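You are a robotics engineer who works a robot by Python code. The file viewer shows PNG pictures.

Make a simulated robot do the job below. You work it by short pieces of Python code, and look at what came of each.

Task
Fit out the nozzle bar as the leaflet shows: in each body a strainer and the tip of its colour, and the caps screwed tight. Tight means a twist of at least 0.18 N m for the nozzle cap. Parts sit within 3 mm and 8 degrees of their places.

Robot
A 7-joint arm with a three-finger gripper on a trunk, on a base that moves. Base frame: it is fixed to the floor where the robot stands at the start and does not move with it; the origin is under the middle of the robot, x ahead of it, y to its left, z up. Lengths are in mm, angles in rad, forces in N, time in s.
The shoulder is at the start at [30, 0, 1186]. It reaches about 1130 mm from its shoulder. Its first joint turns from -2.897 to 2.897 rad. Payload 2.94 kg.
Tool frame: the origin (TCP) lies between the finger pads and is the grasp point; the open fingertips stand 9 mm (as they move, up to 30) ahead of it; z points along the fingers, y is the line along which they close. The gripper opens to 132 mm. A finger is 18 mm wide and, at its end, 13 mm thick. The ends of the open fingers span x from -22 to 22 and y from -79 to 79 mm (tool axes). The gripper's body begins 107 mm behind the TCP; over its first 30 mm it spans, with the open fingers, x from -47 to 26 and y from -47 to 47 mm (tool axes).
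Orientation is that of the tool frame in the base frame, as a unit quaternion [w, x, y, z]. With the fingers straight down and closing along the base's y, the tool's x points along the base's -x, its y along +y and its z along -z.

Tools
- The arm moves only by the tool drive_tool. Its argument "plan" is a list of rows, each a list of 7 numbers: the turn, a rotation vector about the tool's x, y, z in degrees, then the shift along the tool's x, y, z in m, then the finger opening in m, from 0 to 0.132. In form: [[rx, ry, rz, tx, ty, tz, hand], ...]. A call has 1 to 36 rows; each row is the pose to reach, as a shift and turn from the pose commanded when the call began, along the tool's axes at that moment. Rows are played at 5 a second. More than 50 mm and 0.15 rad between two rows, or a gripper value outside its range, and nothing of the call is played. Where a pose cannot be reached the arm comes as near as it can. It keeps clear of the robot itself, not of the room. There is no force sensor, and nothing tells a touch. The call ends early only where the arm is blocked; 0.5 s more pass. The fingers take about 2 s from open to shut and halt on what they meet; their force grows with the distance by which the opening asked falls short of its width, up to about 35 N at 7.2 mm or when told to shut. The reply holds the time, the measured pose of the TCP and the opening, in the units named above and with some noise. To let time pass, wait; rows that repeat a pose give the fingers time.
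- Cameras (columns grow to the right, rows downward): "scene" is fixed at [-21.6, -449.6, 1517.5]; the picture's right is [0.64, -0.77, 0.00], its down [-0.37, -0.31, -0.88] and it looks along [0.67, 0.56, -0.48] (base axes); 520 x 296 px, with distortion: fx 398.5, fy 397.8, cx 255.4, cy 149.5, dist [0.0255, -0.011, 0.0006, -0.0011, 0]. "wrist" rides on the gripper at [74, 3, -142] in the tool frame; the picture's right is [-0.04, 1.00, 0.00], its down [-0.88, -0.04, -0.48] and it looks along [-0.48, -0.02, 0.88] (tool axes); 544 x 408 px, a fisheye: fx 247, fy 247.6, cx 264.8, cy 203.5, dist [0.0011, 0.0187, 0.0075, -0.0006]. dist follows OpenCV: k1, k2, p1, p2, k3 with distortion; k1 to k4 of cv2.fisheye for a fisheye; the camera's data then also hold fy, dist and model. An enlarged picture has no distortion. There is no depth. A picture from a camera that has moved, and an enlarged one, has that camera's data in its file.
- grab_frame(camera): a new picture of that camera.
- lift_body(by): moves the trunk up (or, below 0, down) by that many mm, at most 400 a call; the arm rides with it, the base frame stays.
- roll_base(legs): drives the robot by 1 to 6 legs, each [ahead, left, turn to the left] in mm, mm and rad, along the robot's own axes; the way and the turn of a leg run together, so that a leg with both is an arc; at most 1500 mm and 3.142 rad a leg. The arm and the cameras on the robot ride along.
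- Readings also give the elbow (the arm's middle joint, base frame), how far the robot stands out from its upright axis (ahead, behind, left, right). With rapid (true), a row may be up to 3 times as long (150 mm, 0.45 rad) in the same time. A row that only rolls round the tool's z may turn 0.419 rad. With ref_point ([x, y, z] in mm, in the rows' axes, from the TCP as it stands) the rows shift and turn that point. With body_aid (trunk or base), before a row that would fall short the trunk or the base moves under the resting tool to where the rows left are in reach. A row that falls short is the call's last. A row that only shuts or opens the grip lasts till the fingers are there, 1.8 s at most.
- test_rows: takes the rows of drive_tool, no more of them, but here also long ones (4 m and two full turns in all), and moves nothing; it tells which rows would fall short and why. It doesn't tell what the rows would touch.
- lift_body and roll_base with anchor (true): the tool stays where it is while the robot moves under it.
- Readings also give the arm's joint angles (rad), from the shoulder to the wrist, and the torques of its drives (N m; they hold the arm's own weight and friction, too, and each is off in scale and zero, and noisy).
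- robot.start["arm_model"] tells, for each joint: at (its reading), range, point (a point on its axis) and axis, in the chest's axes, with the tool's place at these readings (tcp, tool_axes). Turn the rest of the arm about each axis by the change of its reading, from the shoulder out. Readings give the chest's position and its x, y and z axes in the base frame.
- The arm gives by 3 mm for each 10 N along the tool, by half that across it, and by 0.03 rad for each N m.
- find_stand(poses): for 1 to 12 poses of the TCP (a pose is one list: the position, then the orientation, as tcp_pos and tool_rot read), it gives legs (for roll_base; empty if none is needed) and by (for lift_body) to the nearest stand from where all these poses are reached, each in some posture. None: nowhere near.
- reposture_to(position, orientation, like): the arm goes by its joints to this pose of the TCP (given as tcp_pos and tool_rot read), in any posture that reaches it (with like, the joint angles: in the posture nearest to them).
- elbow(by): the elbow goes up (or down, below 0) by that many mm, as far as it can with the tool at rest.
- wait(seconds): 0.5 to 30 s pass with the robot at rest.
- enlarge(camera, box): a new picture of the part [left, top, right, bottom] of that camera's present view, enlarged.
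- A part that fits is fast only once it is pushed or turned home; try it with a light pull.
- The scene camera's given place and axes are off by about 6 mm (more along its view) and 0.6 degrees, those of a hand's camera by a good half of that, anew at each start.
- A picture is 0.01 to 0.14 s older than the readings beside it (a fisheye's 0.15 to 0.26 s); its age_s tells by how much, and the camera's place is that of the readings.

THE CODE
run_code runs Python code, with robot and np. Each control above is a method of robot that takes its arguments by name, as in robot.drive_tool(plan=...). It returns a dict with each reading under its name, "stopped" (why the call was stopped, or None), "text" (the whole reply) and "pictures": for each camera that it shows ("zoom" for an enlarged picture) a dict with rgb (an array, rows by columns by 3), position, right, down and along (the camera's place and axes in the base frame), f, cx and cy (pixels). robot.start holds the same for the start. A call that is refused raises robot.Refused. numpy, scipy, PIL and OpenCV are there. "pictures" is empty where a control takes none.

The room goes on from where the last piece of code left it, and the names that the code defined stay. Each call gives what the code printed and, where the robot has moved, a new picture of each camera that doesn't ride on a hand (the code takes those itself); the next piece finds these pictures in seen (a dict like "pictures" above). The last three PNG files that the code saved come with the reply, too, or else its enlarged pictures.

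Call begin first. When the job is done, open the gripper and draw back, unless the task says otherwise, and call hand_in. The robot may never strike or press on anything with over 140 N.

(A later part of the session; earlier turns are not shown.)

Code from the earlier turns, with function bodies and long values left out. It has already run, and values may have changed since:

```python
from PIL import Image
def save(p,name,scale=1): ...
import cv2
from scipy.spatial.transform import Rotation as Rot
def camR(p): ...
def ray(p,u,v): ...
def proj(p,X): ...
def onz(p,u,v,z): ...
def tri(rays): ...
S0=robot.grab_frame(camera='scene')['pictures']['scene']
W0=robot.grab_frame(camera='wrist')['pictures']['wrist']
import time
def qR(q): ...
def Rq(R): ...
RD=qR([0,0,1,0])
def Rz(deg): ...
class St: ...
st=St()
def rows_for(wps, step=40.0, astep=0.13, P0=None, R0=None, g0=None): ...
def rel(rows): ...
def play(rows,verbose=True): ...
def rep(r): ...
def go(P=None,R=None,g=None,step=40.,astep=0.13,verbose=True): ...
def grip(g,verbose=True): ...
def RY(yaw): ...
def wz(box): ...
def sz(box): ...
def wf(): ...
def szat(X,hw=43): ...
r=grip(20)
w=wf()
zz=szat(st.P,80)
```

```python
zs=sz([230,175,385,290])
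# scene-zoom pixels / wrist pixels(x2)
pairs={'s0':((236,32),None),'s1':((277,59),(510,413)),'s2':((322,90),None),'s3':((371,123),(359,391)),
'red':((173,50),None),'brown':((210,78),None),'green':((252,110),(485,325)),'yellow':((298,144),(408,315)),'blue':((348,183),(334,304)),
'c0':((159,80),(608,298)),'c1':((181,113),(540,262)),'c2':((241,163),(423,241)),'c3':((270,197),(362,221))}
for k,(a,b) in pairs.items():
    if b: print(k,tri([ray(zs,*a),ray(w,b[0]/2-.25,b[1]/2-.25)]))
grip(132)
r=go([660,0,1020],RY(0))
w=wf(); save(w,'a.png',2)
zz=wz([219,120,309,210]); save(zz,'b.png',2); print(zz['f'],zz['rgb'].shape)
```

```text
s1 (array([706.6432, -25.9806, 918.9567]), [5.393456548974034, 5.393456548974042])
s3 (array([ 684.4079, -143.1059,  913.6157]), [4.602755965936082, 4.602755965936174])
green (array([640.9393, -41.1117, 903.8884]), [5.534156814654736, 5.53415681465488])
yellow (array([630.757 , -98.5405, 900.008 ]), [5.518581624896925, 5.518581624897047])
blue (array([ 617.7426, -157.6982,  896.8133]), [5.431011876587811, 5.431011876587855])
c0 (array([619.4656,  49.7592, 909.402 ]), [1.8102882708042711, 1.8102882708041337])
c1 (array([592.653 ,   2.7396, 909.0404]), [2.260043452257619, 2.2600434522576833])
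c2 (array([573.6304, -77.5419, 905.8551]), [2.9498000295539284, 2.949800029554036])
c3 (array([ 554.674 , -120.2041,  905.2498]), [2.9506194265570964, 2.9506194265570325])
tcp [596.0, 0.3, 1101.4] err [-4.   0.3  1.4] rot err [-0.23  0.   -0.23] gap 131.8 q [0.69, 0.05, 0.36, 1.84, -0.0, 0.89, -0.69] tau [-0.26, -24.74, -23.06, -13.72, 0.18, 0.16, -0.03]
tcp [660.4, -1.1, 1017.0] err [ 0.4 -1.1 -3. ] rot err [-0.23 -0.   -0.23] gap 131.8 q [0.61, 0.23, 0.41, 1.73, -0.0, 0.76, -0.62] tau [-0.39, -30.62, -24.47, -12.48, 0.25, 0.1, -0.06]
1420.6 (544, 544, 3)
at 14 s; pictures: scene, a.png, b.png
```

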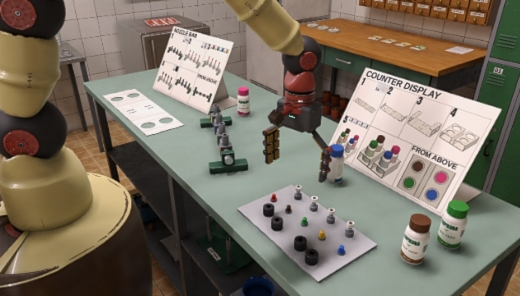

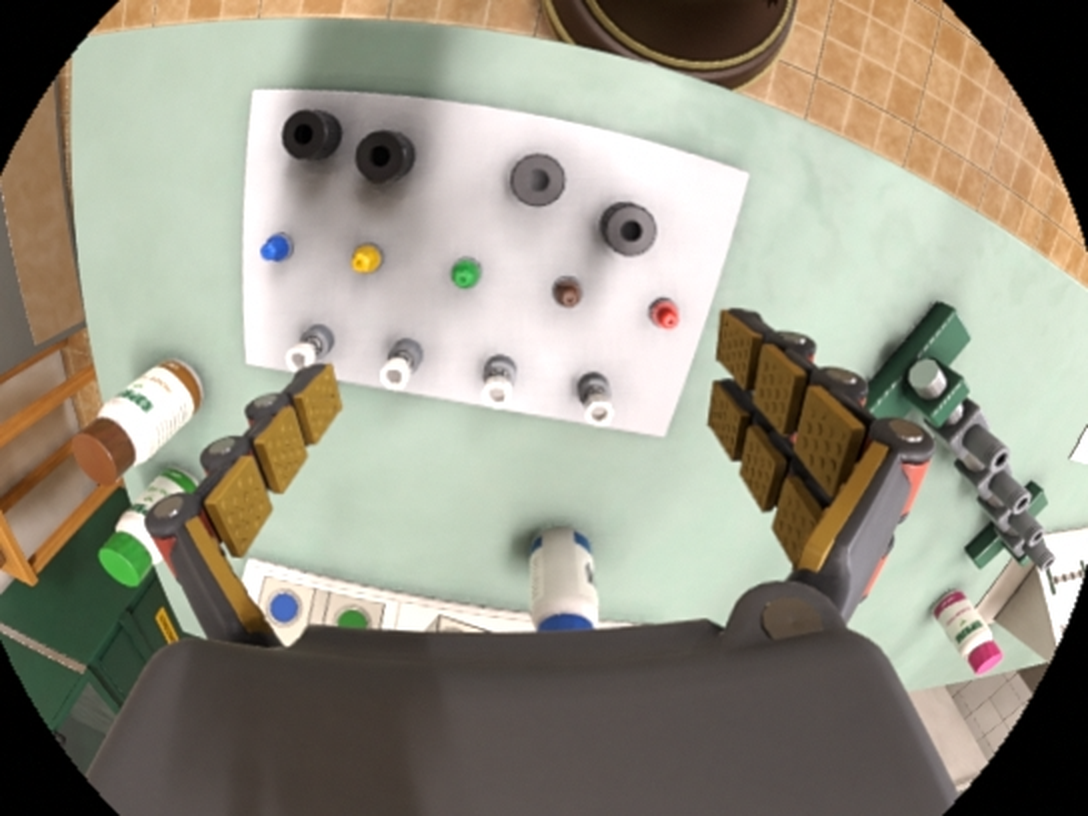

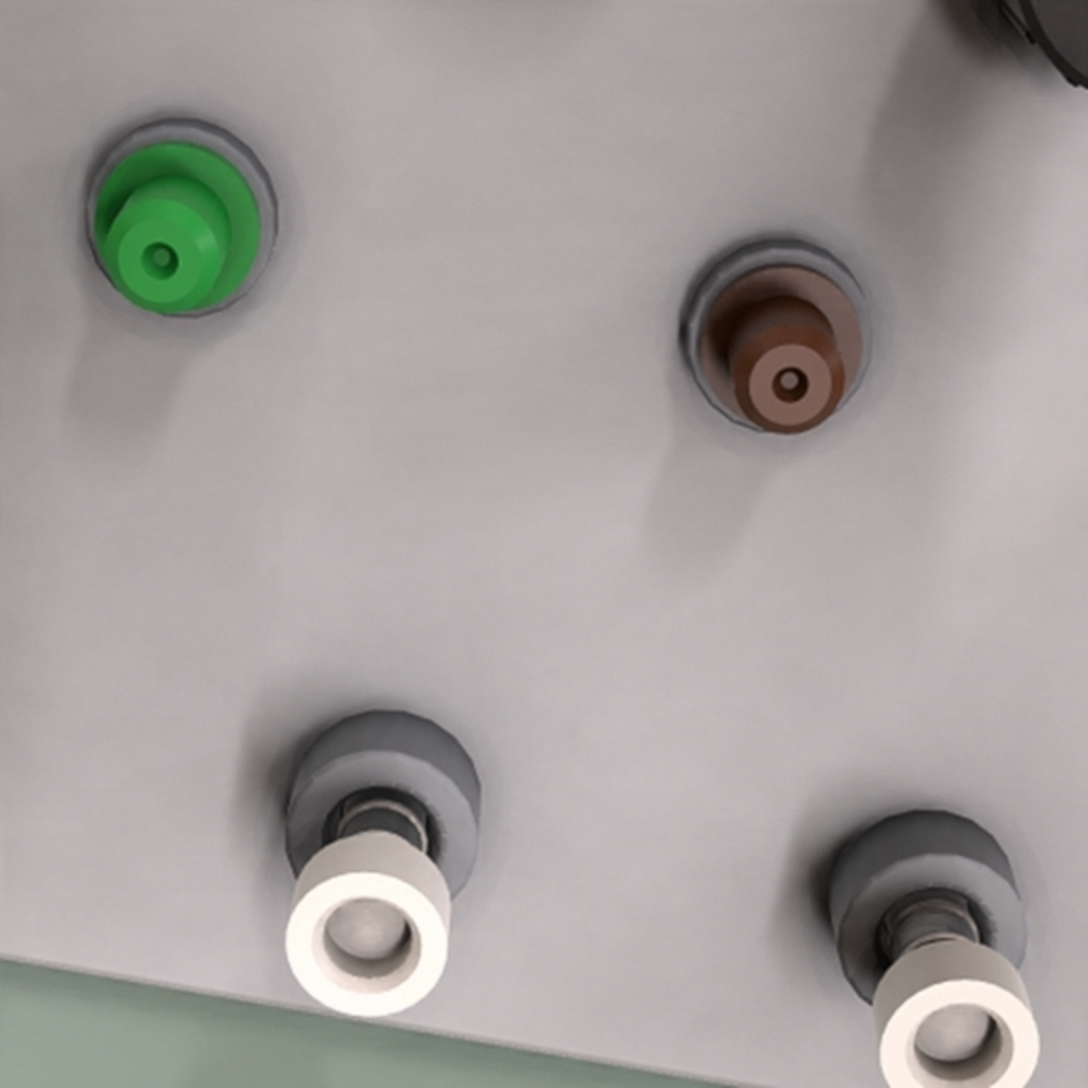

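```python
V=[]
def view():
    r=robot.wait(seconds=0.5); w=wf(); V.append((r,w)); return w
wA=view()
go([740,-60,1040],RY(0)); wB=view(); save(wB,'a.png',2)
go([640,-60,1020],RY(-60)); wC=view(); save(wC,'b.png',2)
```

```text
tcp [737.2, -61.1, 1043.1] err [-2.8 -1.1  3.1] rot err [-0.23 -0.   -0.23] gap 131.8 q [0.62, 0.43, 0.32, 1.46, -0.0, 0.93, -0.62] tau [-0.66, -36.4, -27.05, -14.17, 0.16, 0.04, -0.01]
tcp [640.0, -60.8, 1020.5] err [ 0.  -0.8  0.5] rot err [-0.08  0.31 -0.  ] gap 131.8 q [0.72, 0.27, 0.4, 1.66, -0.0, 0.8, 0.32] tau [-0.08, -31.1, -25.87, -13.68, 0.32, 0.15, -0.02]
at 19 s; pictures: scene, a.png, b.png
```

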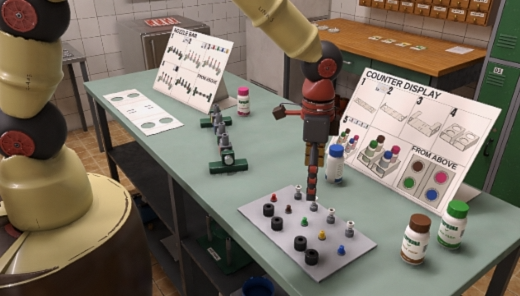

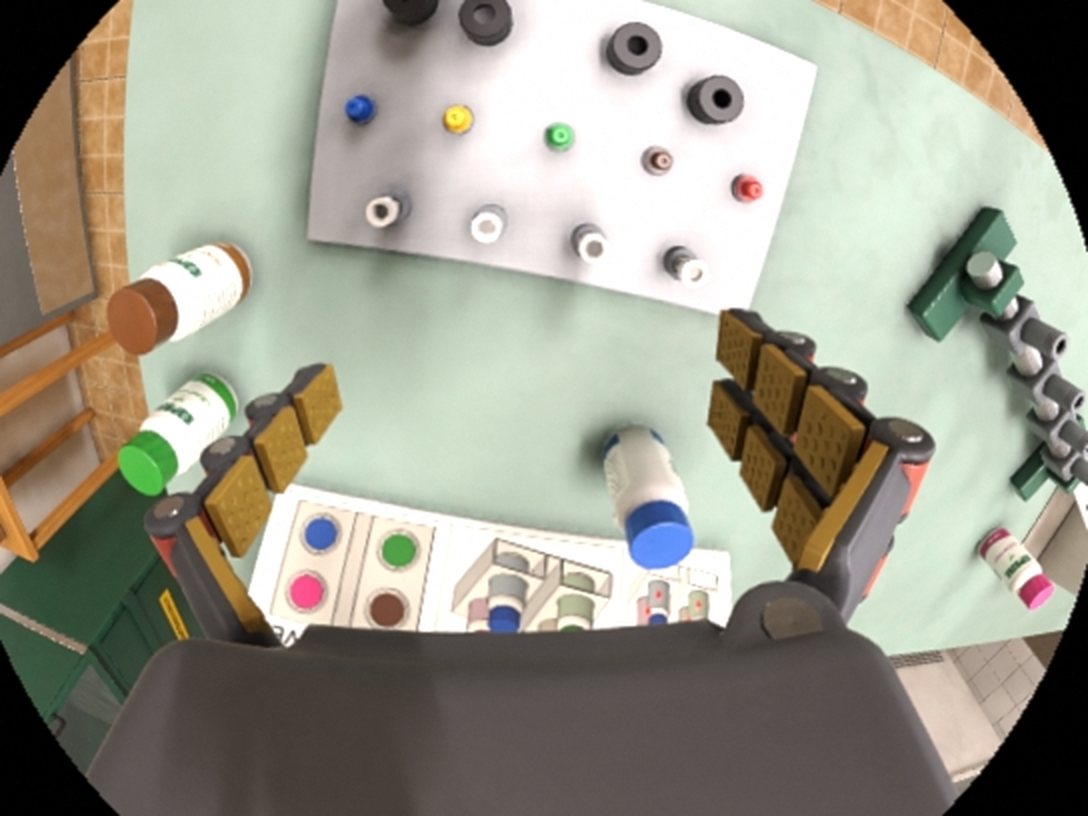

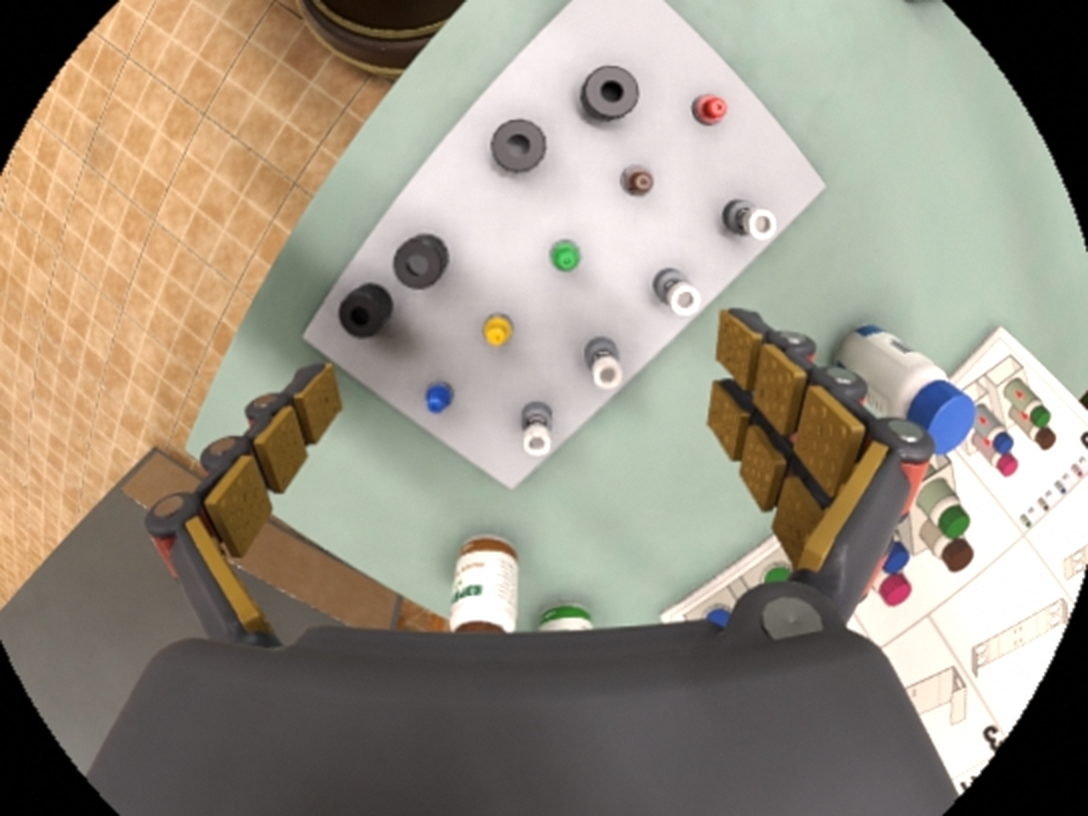

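```python
px={'s0':((599,412),(693,272),(762,223)),'s1':((497,393),(591,248),(684,299)),'s2':((395,374),(486,227),(606,373)),'s3':((301,358),(382,212),(536,440)),
'red':((670,320),(755,189),(717,107)),'brown':((569,297),(661,160),(642,182)),'green':((462,279),(560,135),(566,258)),'yellow':((361,263),(456,118),(495,334)),'blue':((268,253),(355,107),(432,404)),
'c0':((631,230),(721,99),(611,91)),'c1':((539,181),(637,45),(518,144)),'c2':((381,156),(484,14),(417,264)),'c3':((303,134),None,(359,316))}
X0={}
for k,ps in px.items():
    X,e=tri([ray(w_,p[0]/2-.25,p[1]/2-.25) for w_,p in zip((wA,wB,wC),ps) if p]); X0[k]=X; print(k,X,np.round(e,2))
def wzat(X,w=None,hw=34):
    if w is None: w=wf()
    u,v=proj(w,X)[0]
    return wz([u-hw,v-hw,u+hw,v+hw])
def mosaic(ims,cols,name,size=None):
    ims=[np.asarray(i).astype('uint8') for i in ims]
    if size: ims=[cv2.resize(i,(size,int(size*i.shape[0]/i.shape[1])),interpolation=cv2.INTER_CUBIC if size>i.shape[1] else cv2.INTER_AREA) for i in ims]
    h=max(i.shape[0] for i in ims); w_=max(i.shape[1] for i in ims); rows=(len(ims)+cols-1)//cols
    M=np.zeros((rows*h,cols*w_,3),'uint8')
    for n,i in enumerate(ims): M[n//cols*h:n//cols*h+i.shape[0],n%cols*w_:n%cols*w_+i.shape[1]]=i
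    Image.fromarray(M).save(name)
w=wf()
Z=[wzat(X0[k],w,22) for k in ('s1','c1','brown','yellow')]
print([z_['f'] for z_ in Z])
mosaic([z_['rgb'] for z_ in Z],2,'a.png')
```

```text
s0 [732.1528  37.6457 898.091 ] [1.65 3.12 4.22]
s1 [718.3992 -24.4818 893.6661] [1.4  3.18 3.74]
s2 [702.6777 -86.1339 893.5925] [1.29 2.09 2.72]
s3 [ 687.7078 -147.4683  893.6553] [1.22 1.77 2.29]
red [679.8927  82.5987 881.3156] [1.31 2.67 3.55]
brown [665.5313  21.2211 876.7088] [1.34 2.89 3.72]
green [650.2109 -40.2334 878.2354] [2.5  2.42 4.16]
yellow [ 635.3044 -101.7119  876.2884] [2.28 1.54 3.23]
blue [ 619.8475 -162.5498  880.1237] [2.32 1.06 2.87]
c0 [624.8351  57.1574 882.6935] [1.62 2.23 3.38]
c1 [595.4143   6.2013 883.486 ] [1.88 2.65 3.49]
c2 [573.595  -80.9387 880.8935] [1.71 2.21 2.99]
c3 [ 557.3747 -113.8916  907.4888] [2.01 2.01]
[2029.4, 2029.4, 2029.4, 2029.4]
at 19 s; pictures: a.png
```

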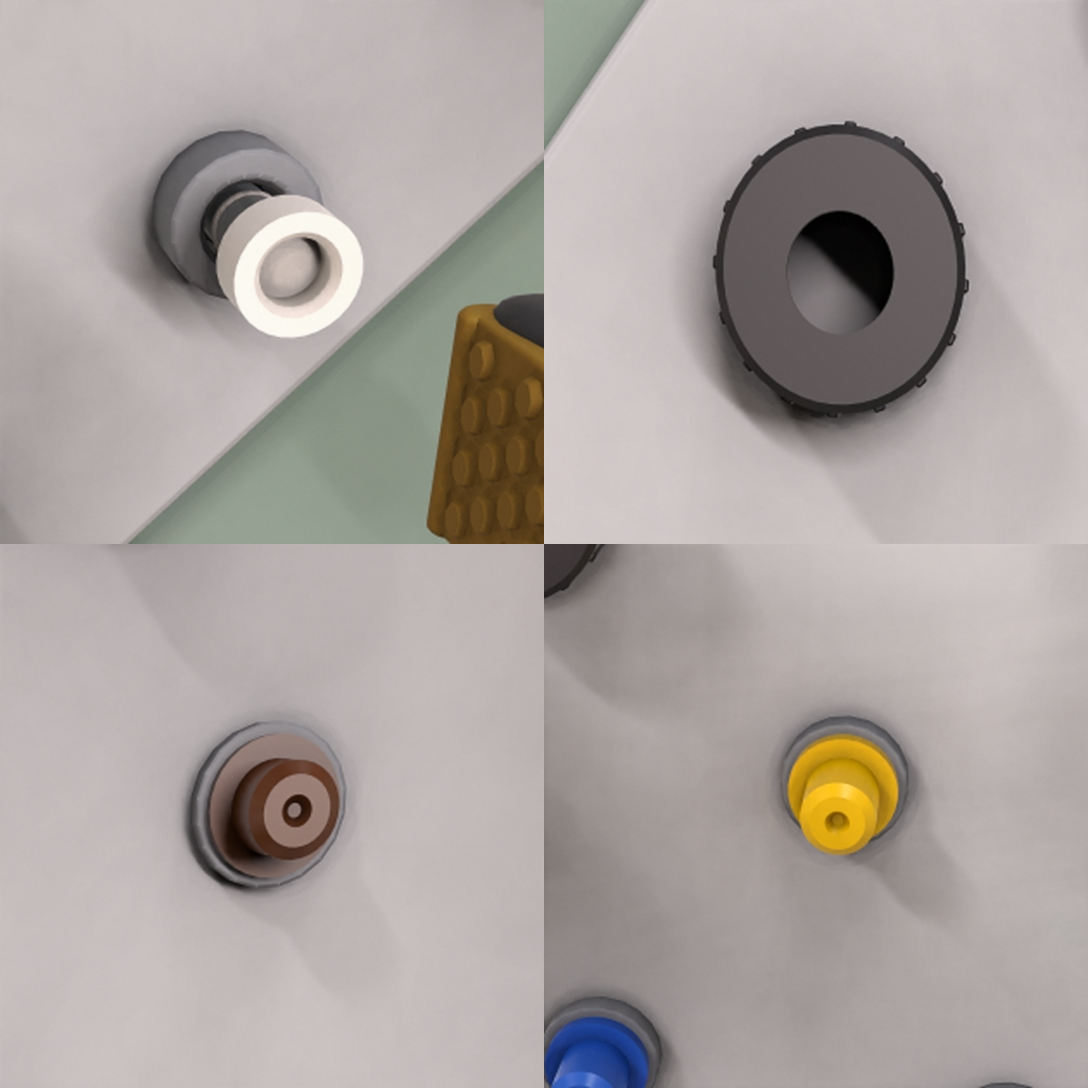

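```python
from scipy.signal import fftconvolve
from scipy.ndimage import map_coordinates, gaussian_filter
from scipy.optimize import least_squares
def rectify(p,C,half,res,Rn=np.eye(3)):
    n=int(round(2*half/res))+1; g=(np.arange(n)-(n-1)/2)*res
    gx,gy=np.meshgrid(g,g); X=np.array(C)+gx.reshape(-1,1)*Rn[:,0]+gy.reshape(-1,1)*Rn[:,1]
    c=(X-np.array(p['position']))@camR(p)
    u=(c[:,0]/c[:,2]*p['f']+p['cx']).reshape(n,n).astype('float32'); v=(c[:,1]/c[:,2]*p['f']+p['cy']).reshape(n,n).astype('float32')
    return cv2.remap(np.asarray(p['rgb']).astype('uint8'),u,v,cv2.INTER_CUBIC,borderMode=cv2.BORDER_REPLICATE),g
def ringfit(p,C,radii,search=8.,scales=np.arange(0.85,1.16,0.015),res=0.1,Rn=np.eye(3),mask=None,eps=4.):
    half=max(radii)*max(scales)+search+1
    im,g=rectify(p,C,half,res,Rn); f=gaussian_filter(np.sqrt(im.astype(float)+4)*16,(1.0,1.0,0))
    gy,gx=np.gradient(f,axis=(0,1))
    a=(gx*gx-gy*gy).sum(2); b=(2*gx*gy).sum(2); m=(gx*gx+gy*gy).sum(2)
    wgt=1/(m+eps**2)**0.75/ 3; J=(a+1j*b)*wgt
    best=(-1e9,)
    c0=(len(g)-1)//2; s=int(search/res)
    for sc in scales:
        k=int(max(radii)*sc/res)+4; yy,xx=np.mgrid[-k:k+1,-k:k+1]; rr=np.hypot(xx,yy); th=np.arctan2(yy,xx)
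        K=sum(np.exp(-0.5*((rr-r_*sc/res)/0.9)**2)/(r_*sc/res) for r_ in radii)*np.exp(-2j*th)
        if mask is not None: K=K*mask(th)
        S=fftconvolve(J,K[::-1,::-1],mode='same').real[c0-s:c0+s+1,c0-s:c0+s+1]
        i,j=np.unravel_index(S.argmax(),S.shape)
        if S[i,j]>best[0]:
            di=dj=0
            if 0<i<2*s and 0<j<2*s:
                di=0.5*(S[i-1,j]-S[i+1,j])/(S[i-1,j]-2*S[i,j]+S[i+1,j]); dj=0.5*(S[i,j-1]-S[i,j+1])/(S[i,j-1]-2*S[i,j]+S[i,j+1])
            best=(S[i,j],(j+dj-s)*res,(i+di-s)*res,sc)
    sco,dx,dy,sc=best
    Xc=np.array(C)+dx*Rn[:,0]+dy*Rn[:,1]
    vis=im.copy()
    for r_ in radii:
        for t in np.arange(0,6.28,0.26):
            cv2.circle(vis,(int(round(c0+(dx+r_*sc*np.cos(t))/res)),int(round(c0+(dy+r_*sc*np.sin(t))/res))),1,(255,0,255),-1)
    d=camR(p).T@(Xc-np.array(p['position']))
    return dict(X=Xc,sc=sc,score=sco,vis=vis,n=d[:2]/d[2],depth=d[2],pos=np.array(p['position']),R=camR(p))
def rprofile(p,C,rmax,res=0.05,Rn=np.eye(3)):
    im,g=rectify(p,C,rmax+1,res,Rn); f=gaussian_filter(im.astype(float),(1.5,1.5,0)); c0=(len(g)-1)/2
    rs=np.arange(0.5,rmax,0.05); th=np.linspace(0,2*np.pi,120,endpoint=False)
    P=np.stack([map_coordinates(f[...,c],[c0+np.outer(rs,np.sin(th))/res,c0+np.outer(rs,np.cos(th))/res],order=1) for c in range(3)],-1)
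    G=np.sqrt(np.linalg.norm(np.gradient(P,axis=0),axis=2)).mean(1)
    from scipy.signal import find_peaks
    pk,_=find_peaks(G,prominence=0.08)
    return [(round(float(rs[i]),2),round(float(G[i]),2)) for i in pk]
vis=[]
for k,z_,rad in zip(('s1','c1','brown','yellow'),Z,([8.3],[6.2],[3.8,1.7],[3.8,1.7])):
    o=ringfit(z_,X0[k],rad); vis.append(o['vis']); print(k,o['X'],o['sc'],o['score'],rprofile(z_,o['X'],16 if k=='c1' else 10))
mosaic(vis,2,'a.png',400)
```

```text
s1 [721.7056 -21.4675 893.6661] 1.0300000000000002 16.42919408009579 [(1.0, 1.03), (2.05, 1.53), (3.3, 1.71), (4.15, 2.21), (5.85, 2.99), (8.6, 4.0)]
c1 [596.7631   8.9897 883.486 ] 1.0300000000000002 20.673305655372083 [(4.85, 0.71), (6.35, 3.79), (13.95, 3.83), (14.9, 4.11), (15.25, 1.94)]
brown [668.2539  25.0151 876.7088] 1.0900000000000003 50.9919211609627 [(1.05, 2.58), (1.85, 5.05), (4.2, 4.36), (5.35, 2.0), (6.0, 1.91)]
yellow [ 637.3833 -100.8464  876.2884] 1.0900000000000003 21.28352557392484 [(1.2, 1.87), (1.85, 2.94), (4.15, 2.11), (5.25, 1.58), (6.25, 1.77), (7.4, 1.18)]
at 19 s; pictures: a.png
```

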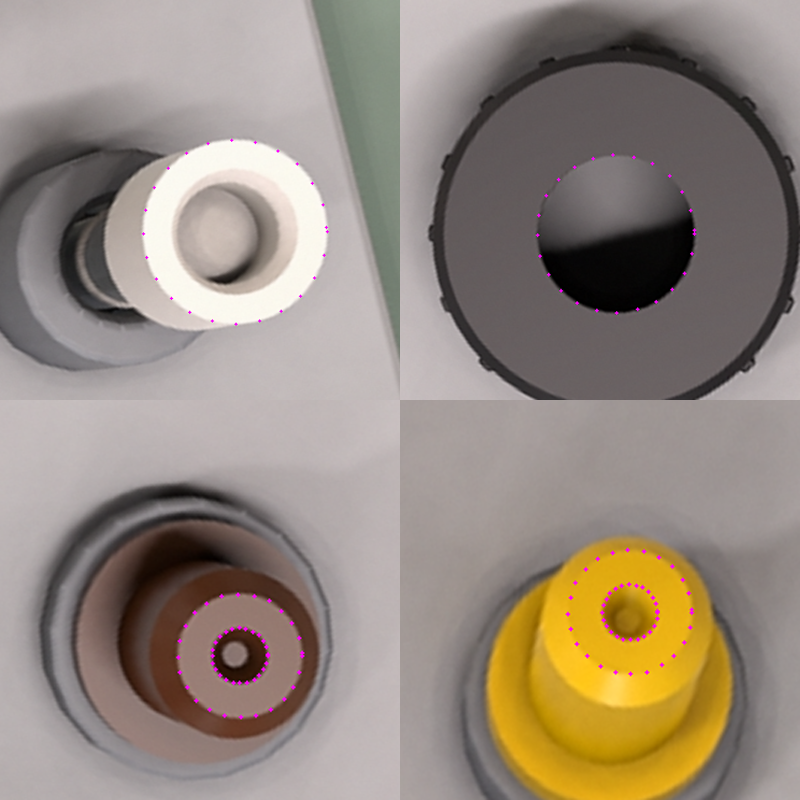

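```python
RAD={'s':[8.6,5.85],'c':[6.35,13.95],'t':[4.17,1.85]}
def kind(k): return k[0] if k[0] in 'sc' and k[1].isdigit() else ('b' if k[0]=='b' and k[1].isdigit() else 't')
OBS=[]; POS=[]
def visible(w,X):
    u,v=proj(w,X)[0]
    if not(60<u<480 and 20<v<290): return False
    if v>140 and u>338: return False
    if v>165 and u<188: return False
    return True
def collect(keys,Xs,search=9.):
    r=robot.wait(seconds=0.6); w=wf(); i=len(POS); POS.append((r,{k:v for k,v in w.items() if k!='rgb'},st.P.copy(),st.R.copy())); vis=[]
    for k in keys:
        if not visible(w,Xs[k]): continue
        z_=wzat(Xs[k],w,26); o=ringfit(z_,Xs[k],RAD[kind(k)],search=search,scales=np.arange(0.88,1.1,0.015)); o['k']=k;o['i']=i; OBS.append(o); vis.append(o['vis'])
    return vis
keys=list(X0); X0['c3'][2]=881; X0['c3'][:2]=onz(wA,303/2,134/2,881)[:2]
allv=[]
t0=time.time()
allv+=collect(keys,X0); print(time.time()-t0)
go([660,0,1020],RY(0)); allv+=collect(keys,X0)
go([740,-60,1040],RY(0)); allv+=collect(keys,X0)
mosaic(allv,8,'a.png',150)
```

```text
23.004477500915527
tcp [658.7, 1.1, 1020.6] err [-1.3  1.1  0.6] rot err [ 0.11 -0.   -0.23] gap 131.8 q [0.61, 0.22, 0.43, 1.72, 0.0, 0.77, -0.62] tau [-0.47, -29.89, -24.83, -12.73, 0.08, 0.11, 0.01]
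tcp [738.4, -59.7, 1041.5] err [-1.6  0.3  1.5] rot err [ 0.11 -0.   -0.23] gap 131.8 q [0.62, 0.42, 0.34, 1.45, 0.0, 0.94, -0.63] tau [-0.31, -37.19, -27.25, -14.24, 0.23, 0.22, 0.03]
Traceback (most recent call last):
  File "code13", line 22, in <module>
    go([740,-60,1040],RY(0)); allv+=collect(keys,X0)
                                    ~~~~~~~^^^^^^^^^
  File "code13", line 15, in collect
    z_=wzat(Xs[k],w,26); o=ringfit(z_,Xs[k],RAD[kind(k)],search=search,scales=np.arange(0.88,1.1,0.015)); o['k']=k;o['i']=i; OBS.append(o); vis.append(o['vis'])
  File "code11", line 11, in wzat
    return wz([u-hw,v-hw,u+hw,v+hw])
  File "code8", line 40, in wz
    def wz(box): return robot.enlarge(camera='wrist',box=[int(round(b)) for b in box])['pictures']['zoom']
                        ~~~~~~~~~~~~~^^^^^^^^^^^^^^^^^^^^^^^^^^^^^^^^^^^^^^^^^^^^^^^^^
Refused: -2 is not a number from 0 to 408
at 25 s; pictures: scene, 095_zoom.png, 096_zoom.png, 097_zoom.png
```

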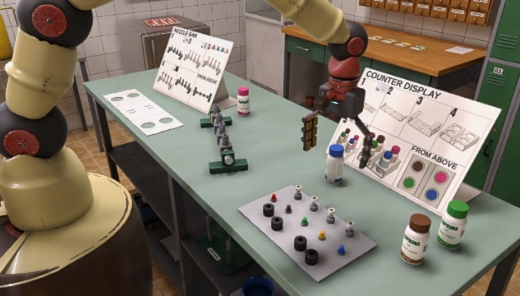

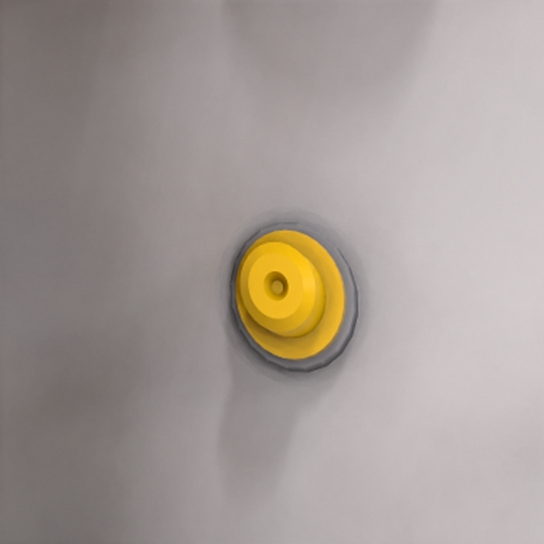

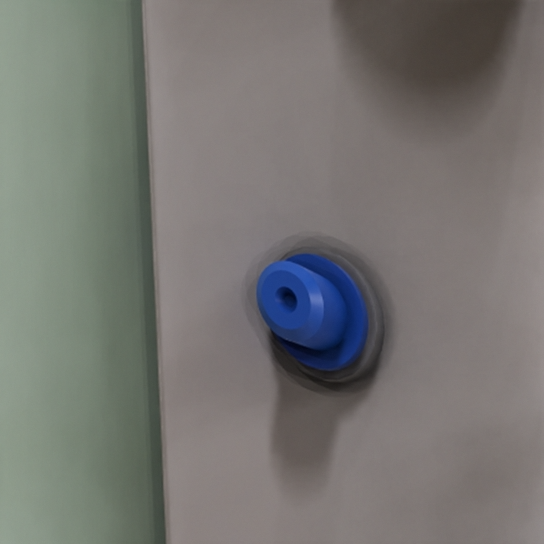

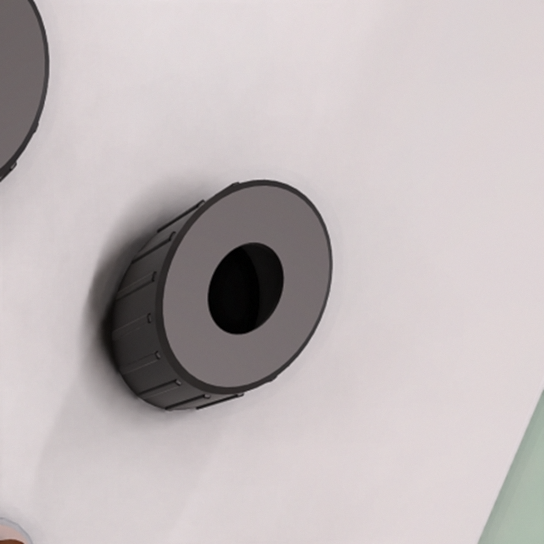

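```python
def wzat(X,w=None,hw=34):
    if w is None: w=wf()
    u,v=proj(w,X)[0]; u=min(max(u,hw),544-hw); v=min(max(v,hw),408-hw)
    return wz([u-hw,v-hw,u+hw,v+hw])
def Rt(ax,deg): return Rot.from_euler(ax,deg,degrees=True).as_matrix()
go([650,0,1020],RY(60)); allv+=collect(keys,X0,12)
go([620,0,1020],RY(110)); allv+=collect(keys,X0,12)
go([600,-60,1030],RY(0)); allv+=collect(keys,X0,12)
mosaic(allv,10,'a.png',120)
```

```text
tcp [648.7, 0.5, 1021.5] err [-1.3  0.5  1.5] rot err [-0.06  0.1   0.26] gap 131.8 q [0.62, 0.2, 0.44, 1.74, -0.0, 0.76, -1.69] tau [-0.1, -28.39, -25.09, -13.34, 0.06, 0.19, 0.02]
tcp [617.0, -0.7, 1021.9] err [-3.  -0.7  1.9] rot err [ 0.1   0.35 -0.05] gap 131.8 q [0.66, 0.14, 0.46, 1.8, 0.0, 0.74, -2.59] tau [-0.54, -27.33, -23.92, -12.09, 0.01, 0.19, 0.03]
tcp [596.5, -59.5, 1030.1] err [-3.5  0.5  0.1] rot err [ 0.23  0.11 -0.34] gap 131.8 q [0.77, 0.18, 0.45, 1.73, 0.0, 0.79, -0.78] tau [-0.7, -28.45, -24.87, -12.85, 0.1, 0.16, -0.1]
at 35 s; pictures: scene, a.png
```

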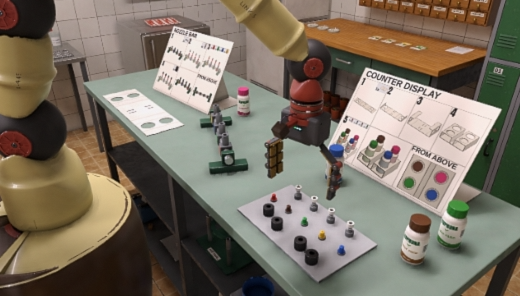

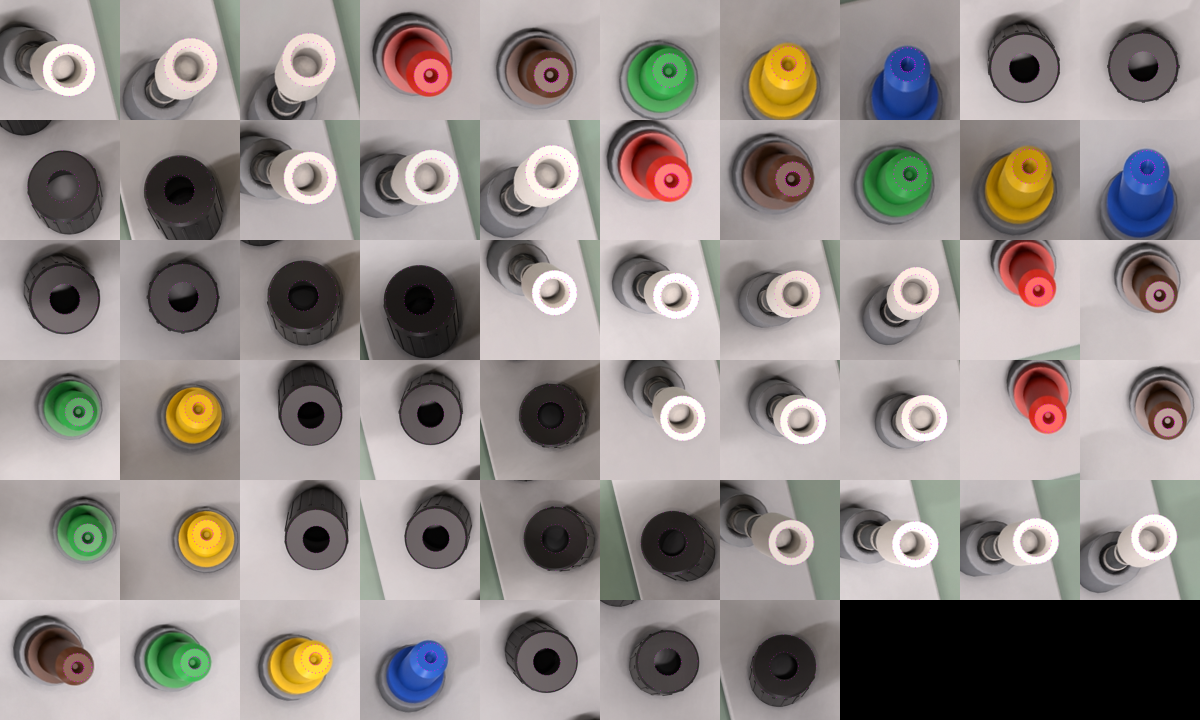

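```python
allv=[]
go([640,-30,1030],Rt('y',20)@RY(0)); allv+=collect(keys,X0,12)
go([640,-30,1040],Rt('x',20)@RY(0)); allv+=collect(keys,X0,12)
go([640,-30,1040],Rt('x',-20)@RY(0)); allv+=collect(keys,X0,12)
go([640,-50,1020],RY(-120)); allv+=collect(keys,X0,12)
mosaic(allv,10,'a.png',120)
```

```text
tcp [637.6, -28.6, 1031.1] err [-2.4  1.4  1.1] rot err [-0.6   0.28 -0.13] gap 131.8 q [0.58, 0.38, 0.38, 1.53, -0.22, 1.15, -0.47] tau [0.1, -34.7, -25.37, -12.78, -0.1, 0.63, -0.06]
tcp [639.0, -29.0, 1041.5] err [-1.   1.   1.5] rot err [ 0.04  0.04 -0.23] gap 131.8 q [0.8, 0.35, 0.38, 1.55, 0.27, 1.13, -0.96] tau [-0.69, -33.73, -25.44, -13.28, 0.55, 0.6, 0.04]
tcp [639.5, -29.1, 1041.4] err [-0.5  0.9  1.4] rot err [-0.04  0.13  0.09] gap 131.8 q [0.53, 0.08, 0.52, 1.81, -0.53, 0.62, -0.12] tau [-0.14, -25.65, -24.67, -13.44, -0.25, 0.06, -0.03]
tcp [636.4, -50.7, 1021.8] err [-3.6 -0.7  1.8] rot err [-0.16  0.04  0.16] gap 131.8 q [0.71, 0.19, 0.54, 1.61, -0.0, 0.8, 1.37] tau [-0.31, -29.8, -26.43, -13.69, 0.22, -0.04, 0.08]
at 45 s; pictures: scene, a.png
```

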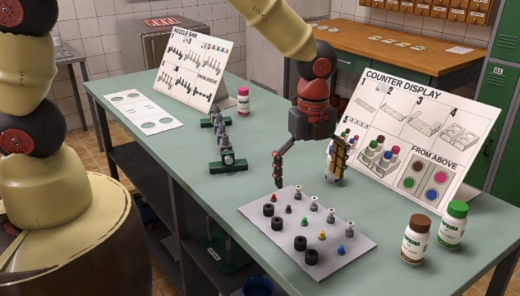

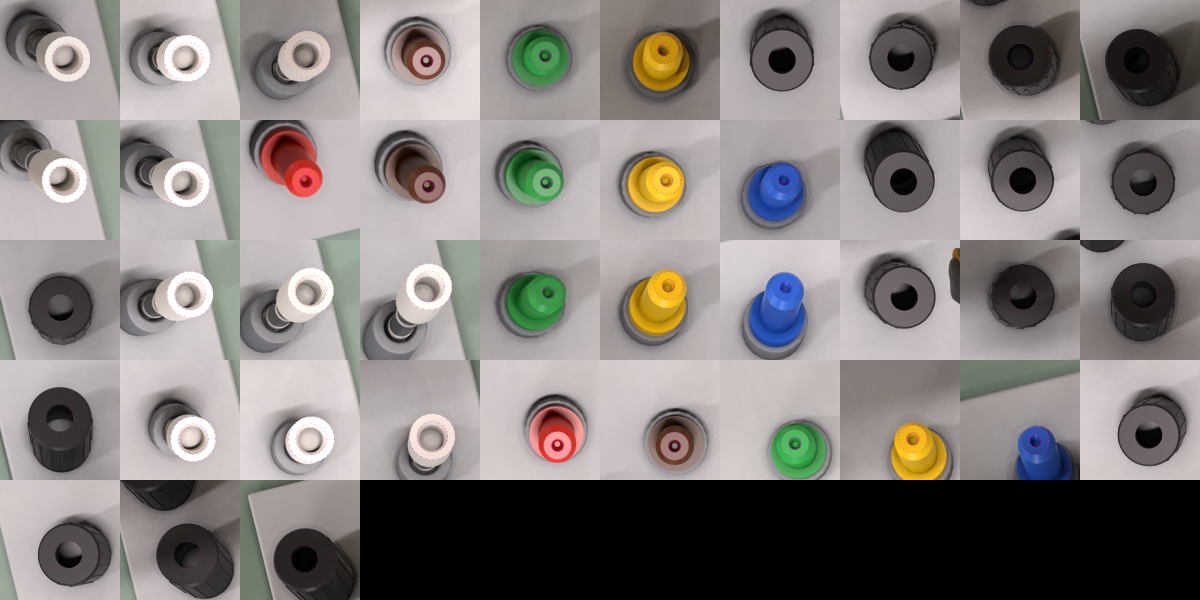

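```python
# nominal camera-in-tool
Ts=[];Rs=[]
for r,w_,Pc,Rc in POS:
    Rt_=qR(r['tool_rot']); Ts.append(Rt_.T@(np.array(w_['position'])-r['tcp_pos'])); Rs.append(Rt_.T@camR(w_))
tc0=np.mean(Ts,0); Rtc0=Rot.from_matrix(Rs).mean().as_matrix(); print(tc0,np.std(Ts,0),Rtc0)
def toolpose(p):
    Rc=Rot.from_matrix(camR(p) if 'right' in p else p['R']).as_matrix(); R=Rc@Rtc0.T
    return np.array(p['position'] if 'position' in p else p['pos'])-R@tc0,R
def BA(OBS,X0,sp=0.3,sr=0.001,usef=False,verbose=True):
    ks=sorted({o['k'] for o in OBS}); ids=sorted({o['i'] for o in OBS})
    TP={i:toolpose(dict(pos=np.mean([o['pos'] for o in OBS if o['i']==i],0),R=Rot.from_matrix([o['R'] for o in OBS if o['i']==i]).mean().as_matrix())) for i in ids}
    def unpack(x):
        return x[:3],x[3:6],x[6],dict(zip(ks,x[7:7+3*len(ks)].reshape(-1,3))),dict(zip(ids,x[7+3*len(ks):].reshape(-1,6)))
    def res(x):
        dt,dr,df,X,D=unpack(x); Rtc=Rtc0@Rot.from_rotvec(dr).as_matrix(); out=[]
        C={}
        for i in ids:
            P,R=TP[i]; R=Rot.from_rotvec(D[i][3:]).as_matrix()@R; C[i]=(P+D[i][:3]+R@(tc0+dt),R@Rtc)
        for o in OBS:
            c=C[o['i']][1].T@(X[o['k']]-C[o['i']][0]); out+=list((c[:2]/c[2]*(1+df)-o['n'])*c[2]/0.1)
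        for i in ids: out+=list(D[i][:3]/sp)+list(D[i][3:]/sr)
        out+=list(dt/5)+list(dr/0.01)+[df/(0.02 if usef else 1e-6)]
        return np.array(out)
    x0=np.r_[np.zeros(7),np.array([X0[k] for k in ks]).ravel(),np.zeros(6*len(ids))]
    s=least_squares(res,x0,loss='soft_l1',f_scale=2,x_scale='jac'); dt,dr,df,X,D=unpack(s.x)
    e=res(s.x)[:2*len(OBS)].reshape(-1,2)*0.1
    sd=np.sqrt(np.diag(np.linalg.inv(s.jac.T@s.jac)))
    if verbose:
        print('dt',dt,sd[:3],'dr deg',np.degrees(dr),np.degrees(sd[3:6]),'df',df,'rms',np.sqrt((e**2).mean()),'max',np.abs(e).max())
        for i in ids: print(i,np.round(D[i][:3],2),np.round(np.degrees(D[i][3:]),3))
        for k in ks: print(k,np.round(X[k],2))
    return dt,dr,df,X,D,e
out=BA(OBS,X0,sp=1,sr=0.003)
out2=BA(OBS,X0,sp=1,sr=0.003,usef=True)
```

```text
[  74.0882    2.5907 -142.7788] [0.9831 0.7696 1.3852] [[-0.0438 -0.8793 -0.4743]
 [ 0.999  -0.0385 -0.0208]
 [ 0.0001 -0.4748  0.8801]]
dt [-4.5163  2.7556  0.6608] [0.63   0.5436 1.9143] dr deg [-0.0369 -0.1006 -0.0047] [0.08   0.1395 0.2371] df -2.8048756506231125e-10 rms 0.036479959596348296 max 0.1801444941612552
0 [-0.49  0.78 -0.49] [0.065 0.043 0.035]
1 [-0.54 -0.06 -1.44] [-0.13  -0.117  0.012]
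2 [0.15 0.34 0.73] [-0.001 -0.015 -0.09 ]
3 [-0.09 -0.36  1.19] [ 0.079  0.012 -0.029]
4 [0.75 0.06 0.3 ] [ 0.002  0.05  -0.078]
5 [-0.13 -0.5  -0.44] [0.008 0.03  0.051]
6 [-0.11  0.54 -1.46] [-0.022 -0.052 -0.02 ]
7 [0.32 0.18 0.48] [-0.077  0.034  0.058]
8 [ 0.49  0.02 -0.24] [0.062 0.087 0.034]
9 [-0.33 -1.06  1.18] [ 0.018 -0.051  0.01 ]
blue [ 625.01 -158.76  886.95]
brown [669.61  22.17 886.93]
c0 [629.76  56.67 891.02]
c1 [600.85   6.89 890.98]
c2 [579.76 -77.37 890.1 ]
c3 [ 559.71 -120.94  890.78]
green [654.74 -38.15 886.93]
red [684.47  82.49 886.95]
s0 [735.36  37.93 904.12]
s1 [720.51 -22.39 904.06]
s2 [705.66 -82.71 904.  ]
s3 [ 690.82 -143.03  903.9 ]
yellow [639.87 -98.49 886.91]
dt [-4.608   2.7562  0.7892] [0.671  0.5432 1.9424] dr deg [-0.0315 -0.1017 -0.0032] [0.0812 0.1395 0.237 ] df -0.0005620126913477766 rms 0.03630530958532313 max 0.179860371009516
0 [-0.49  0.78 -0.48] [0.068 0.043 0.038]
1 [-0.53 -0.06 -1.44] [-0.128 -0.114  0.011]
2 [0.16 0.33 0.72] [-0.002 -0.011 -0.09 ]
3 [-0.1  -0.36  1.2 ] [ 0.076  0.011 -0.031]
4 [0.76 0.06 0.31] [ 0.003  0.053 -0.077]
5 [-0.13 -0.5  -0.46] [0.006 0.03  0.05 ]
6 [-0.1   0.54 -1.48] [-0.021 -0.054 -0.02 ]
7 [0.32 0.19 0.49] [-0.083  0.032  0.054]
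8 [ 0.48  0.01 -0.25] [0.067 0.083 0.038]
9 [-0.33 -1.06  1.2 ] [ 0.019 -0.052  0.01 ]
blue [ 625.   -158.77  886.91]
brown [669.61  22.17 886.89]
c0 [629.76  56.68 890.99]
c1 [600.85   6.89 890.96]
c2 [579.75 -77.37 890.08]
c3 [ 559.71 -120.93  890.77]
green [654.74 -38.16 886.89]
red [684.48  82.5  886.92]
s0 [735.37  37.93 904.1 ]
s1 [720.51 -22.39 904.03]
s2 [705.66 -82.71 903.97]
s3 [ 690.82 -143.04  903.86]
yellow [639.86 -98.49 886.87]
at 45 s; pictures: none, as the robot has not moved
```

```python
for i,(r,w_,Pc,Rc) in enumerate(POS):
    ps=np.array([toolpose(o)[0] for o in OBS if o['i']==i])
    print(i,'read',np.array(r['tcp_pos'])-Pc,'fish',np.round(toolpose(w_)[0]-Pc,1),'zoom',np.round(ps.mean(0)-Pc,1),np.round(ps.std(0),2),'true',np.round(ps.mean(0)-Pc+out[4][i][:3],1))
for j in range(8):
    r=robot.wait(seconds=0.5); w=wf(); z_=wzat(out[3]['yellow'],w,26); o=ringfit(z_,out[3]['yellow'],RAD['t'],search=9)
    print(r['clock'],np.array(r['tcp_pos'])-st.P,np.round(toolpose(w)[0]-st.P,1),np.round(toolpose(z_)[0]-st.P,1),o['n']*o['depth'],r['joint angles'],r['chest position'])
```

```text
0 read [ 0.4 -1.   0. ] fish [ 1.4 -1.4  0.7] zoom [ 1.4 -1.4  0.7] [0. 0. 0.] true [ 0.9 -0.6  0.2]
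1 read [-1.2  1.   0.5] fish [-0.4  1.6  1.8] zoom [-0.4  1.6  1.8] [0. 0. 0.] true [-1.   1.5  0.3]
2 read [-1.7  0.4  1.6] fish [-1.4  0.2  0.2] zoom [-1.4  0.2  0.2] [0. 0. 0.] true [-1.3  0.6  0.9]
3 read [-0.8  0.4  1.5] fish [-1.4  0.1 -0.6] zoom [-1.4  0.1 -0.6] [0. 0. 0.] true [-1.5 -0.3  0.6]
4 read [-3.  -0.6  1.7] fish [-3.  -0.5  1.4] zoom [-3.  -0.5  1.4] [0. 0. 0.] true [-2.2 -0.4  1.7]
5 read [-3.3  0.5  0.1] fish [-1.9  0.6  2.1] zoom [-1.9  0.6  2.1] [0. 0. 0.] true [-2.   0.1  1.7]
6 read [-2.2  1.5  1. ] fish [-1.4  0.8  2.3] zoom [-1.4  0.8  2.3] [0. 0. 0.] true [-1.6  1.3  0.9]
7 read [-1.   1.   1.5] fish [-1.8 -0.   1.1] zoom [-1.8 -0.   1.1] [0. 0. 0.] true [-1.5  0.2  1.6]
8 read [-0.5  0.7  1.3] fish [-0.8  0.4  1.7] zoom [-0.8  0.4  1.7] [0. 0. 0.] true [-0.3  0.4  1.5]
9 read [-3.4 -1.1  1.9] fish [-1.8  0.3 -0. ] zoom [-1.8  0.3 -0. ] [0. 0. 0.] true [-2.1 -0.8  1.2]
45.7 [-3.3 -1.1  1.9] [-1.7  0.3 -0.1] [-1.7  0.3 -0.1] [ 25.6548 -35.5148] [0.709, 0.194, 0.534, 1.609, -0.002, 0.801, 1.372] [195.0, 313.2, 1189.1]
46.2 [-3.3 -1.1  1.9] [-1.7  0.3 -0.1] [-1.7  0.3 -0.1] [ 25.6371 -35.5272] [0.709, 0.194, 0.534, 1.609, -0.002, 0.801, 1.372] [195.0, 313.2, 1189.1]
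46.7 [-3.3 -1.1  1.9] [-1.7  0.3 -0.1] [-1.7  0.3 -0.1] [ 25.6361 -35.5342] [0.709, 0.194, 0.534, 1.609, -0.002, 0.801, 1.372] [195.0, 313.3, 1189.1]
47.2 [-3.3 -1.1  1.9] [-1.7  0.3 -0.1] [-1.7  0.3 -0.1] [ 25.6293 -35.5225] [0.709, 0.194, 0.534, 1.609, -0.002, 0.801, 1.372] [195.0, 313.3, 1189.1]
47.7 [-3.3 -1.1  1.9] [-1.7  0.3 -0.1] [-1.7  0.3 -0.1] [ 25.6505 -35.5276] [0.709, 0.194, 0.534, 1.609, -0.002, 0.801, 1.372] [195.0, 313.3, 1189.1]
48.2 [-3.3 -1.1  1.9] [-1.7  0.3 -0.1] [-1.7  0.3 -0.1] [ 25.6465 -35.5271] [0.709, 0.194, 0.534, 1.609, -0.002, 0.801, 1.372] [195.0, 313.3, 1189.1]
48.7 [-3.3 -1.1  1.9] [-1.7  0.3 -0.1] [-1.7  0.3 -0.1] [ 25.6472 -35.528 ] [0.709, 0.194, 0.534, 1.609, -0.002, 0.801, 1.372] [195.0, 313.2, 1189.1]
49.2 [-3.3 -1.1  1.9] [-1.7  0.3 -0.1] [-1.7  0.3 -0.1] [ 25.6324 -35.5332] [0.709, 0.194, 0.534, 1.609, -0.002, 0.801, 1.372] [195.0, 313.3, 1189.1]
at 49 s; pictures: scene, 215_zoom.png, 218_zoom.png, 221_zoom.png
```

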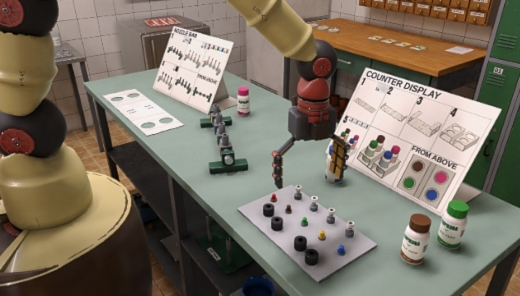

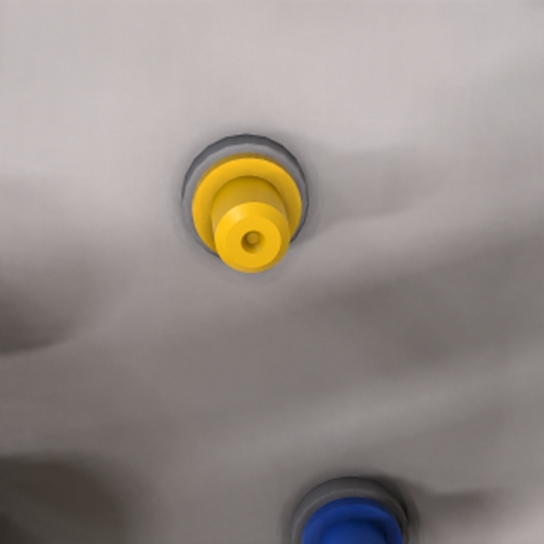

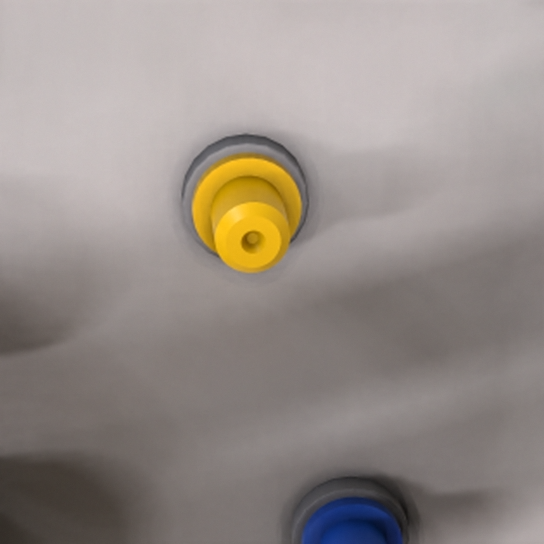

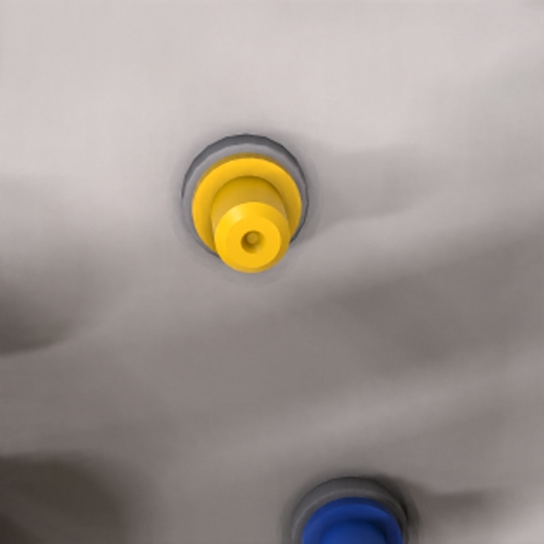

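```python
def posprior(i):
    r,w_,Pc,Rc=POS[i]; P2,R2=toolpose(w_); P1=np.array(r['tcp_pos']); R1=qR(r['tool_rot'])
    return (P1+P2)/2,Rot.from_matrix([R1,R2,R2]).mean().as_matrix()
def BA2(OBS,X0,he,sp=0.5,sr=0.001,fix=False,verbose=True):
    ks=sorted({o['k'] for o in OBS}); ids=sorted({o['i'] for o in OBS}); TP={i:posprior(i) for i in ids}
    def unpack(x): return x[:3],x[3:6],dict(zip(ks,x[6:6+3*len(ks)].reshape(-1,3))),dict(zip(ids,x[6+3*len(ks):].reshape(-1,6)))
    def res(x):
        dt,dr,X,D=unpack(x); Rtc=he[1]@Rot.from_rotvec(dr).as_matrix(); out=[]; C={}
        for i in ids:
            P,R=TP[i]; R=Rot.from_rotvec(D[i][3:]).as_matrix()@R; C[i]=(P+D[i][:3]+R@(he[0]+dt),R@Rtc)
        for o in OBS:
            c=C[o['i']][1].T@(X[o['k']]-C[o['i']][0]); out+=list((c[:2]/c[2]-o['n'])*c[2]/0.05)
        for i in ids: out+=list(D[i][:3]/sp)+list(D[i][3:]/sr)
        out+=list(dt/(1e-3 if fix else 5))+list(dr/(1e-6 if fix else 0.01))
        return np.array(out)
    x0=np.r_[np.zeros(6),np.array([X0[k] for k in ks]).ravel(),np.zeros(6*len(ids))]
    s=least_squares(res,x0,loss='soft_l1',f_scale=2,x_scale='jac'); dt,dr,X,D=unpack(s.x)
    e=res(s.x)[:2*len(OBS)].reshape(-1,2)*0.05; sd=np.sqrt(np.diag(np.linalg.inv(s.jac.T@s.jac)))
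    if verbose:
        print('tc',he[0]+dt,sd[:3],'dr deg',np.degrees(dr),np.degrees(sd[3:6]),'rms',np.sqrt((e**2).mean()),'max',np.abs(e).max())
        for i in ids: print(i,np.round(D[i][:3],2),np.round(np.degrees(D[i][3:]),3),'true-cmd',np.round(TP[i][0]+D[i][:3]-POS[i][2],1))
        for k in ks: print(k,np.round(X[k],2))
    return (he[0]+dt,he[1]@Rot.from_rotvec(dr).as_matrix()),X,D,e
HE,MAP,D,e=BA2(OBS,out[3],(tc0,Rtc0))
def fixcam(p,P=None,R=None):
    if P is None: P,R=toolpose(p)
    q=dict(p); Rc=R@HE[1]; q['position']=P+R@HE[0]; q['right'],q['down'],q['along']=Rc[:,0],Rc[:,1],Rc[:,2]; return q
go([680,100,1110],RY(0))
go([800,380,1100],RY(0)); wD=view(); save(wD,'a.png',2)
go([780,440,1080],RY(-40)); wE=view(); save(wE,'b.png',2)
```

```text
tc [  69.7395    5.5459 -142.5713] [0.3173 0.273  1.0133] dr deg [-0.0416 -0.1654  0.0758] [0.0322 0.0638 0.1125] rms 0.038725915256871316 max 0.24575296470490193
0 [-0.27  0.49 -0.08] [ 0.034  0.008 -0.   ] true-cmd [ 0.6 -0.7  0.3]
1 [-0.13  0.16 -0.78] [-0.072 -0.067  0.031] true-cmd [-0.9  1.5  0.3]
2 [0.02 0.17 0.06] [ 0.003 -0.008 -0.033] true-cmd [-1.5  0.5  0.9]
3 [-0.5  -0.34  0.16] [ 0.041  0.015 -0.04 ] true-cmd [-1.6 -0.1  0.6]
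4 [0.47 0.35 0.12] [ 0.005  0.024 -0.058] true-cmd [-2.5 -0.2  1.7]
5 [ 0.33 -0.28  0.5 ] [-0.005  0.012  0.044] true-cmd [-2.3  0.3  1.6]
6 [ 0.03  0.24 -0.8 ] [-0.015 -0.015 -0.043] true-cmd [-1.8  1.4  0.9]
7 [-0.08 -0.11  0.34] [-0.039  0.001  0.075] true-cmd [-1.5  0.4  1.6]
8 [ 0.15 -0.22 -0.05] [0.026 0.039 0.026] true-cmd [-0.5  0.3  1.5]
9 [-0.03 -0.47  0.27] [ 0.019 -0.023 -0.004] true-cmd [-2.6 -0.9  1.2]
blue [ 624.47 -158.62  887.75]
brown [669.34  22.06 887.63]
c0 [629.59  56.6  891.73]
c1 [600.62   6.92 891.67]
c2 [579.4  -77.24 890.82]
c3 [ 559.3  -120.72  891.58]
green [654.39 -38.18 887.66]
red [684.3   82.31 887.64]
s0 [735.06  37.71 904.8 ]
s1 [720.12 -22.53 904.76]
s2 [705.18 -82.77 904.74]
s3 [ 690.25 -143.01  904.68]
yellow [639.42 -98.43 887.67]
tcp [677.6, 100.3, 1111.5] err [-2.4  0.3  1.5] rot err [-0.11  0.11 -0.  ] gap 131.8 q [0.43, 0.0, 0.48, 1.72, -0.0, 0.94, -0.44] tau [-0.11, -24.91, -24.28, -14.44, 0.3, 0.09, -0.02]
tcp [797.6, 381.8, 1097.6] err [-2.4  1.8 -2.4] rot err [-0.11  0.11 -0.  ] gap 131.8 q [-0.13, 0.19, 0.44, 1.52, -0.0, 0.98, 0.12] tau [-0.64, -30.06, -26.4, -14.68, 0.23, 0.05, 0.01]
tcp [780.7, 438.7, 1079.3] err [ 0.7 -1.3 -0.7] rot err [-0.14  0.29 -0.24] gap 131.8 q [-0.23, 0.18, 0.47, 1.55, 0.0, 0.94, 0.92] tau [0.13, -31.33, -26.51, -14.56, 0.17, -0.01, -0.07]
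at 60 s; pictures: scene, a.png, b.png
```

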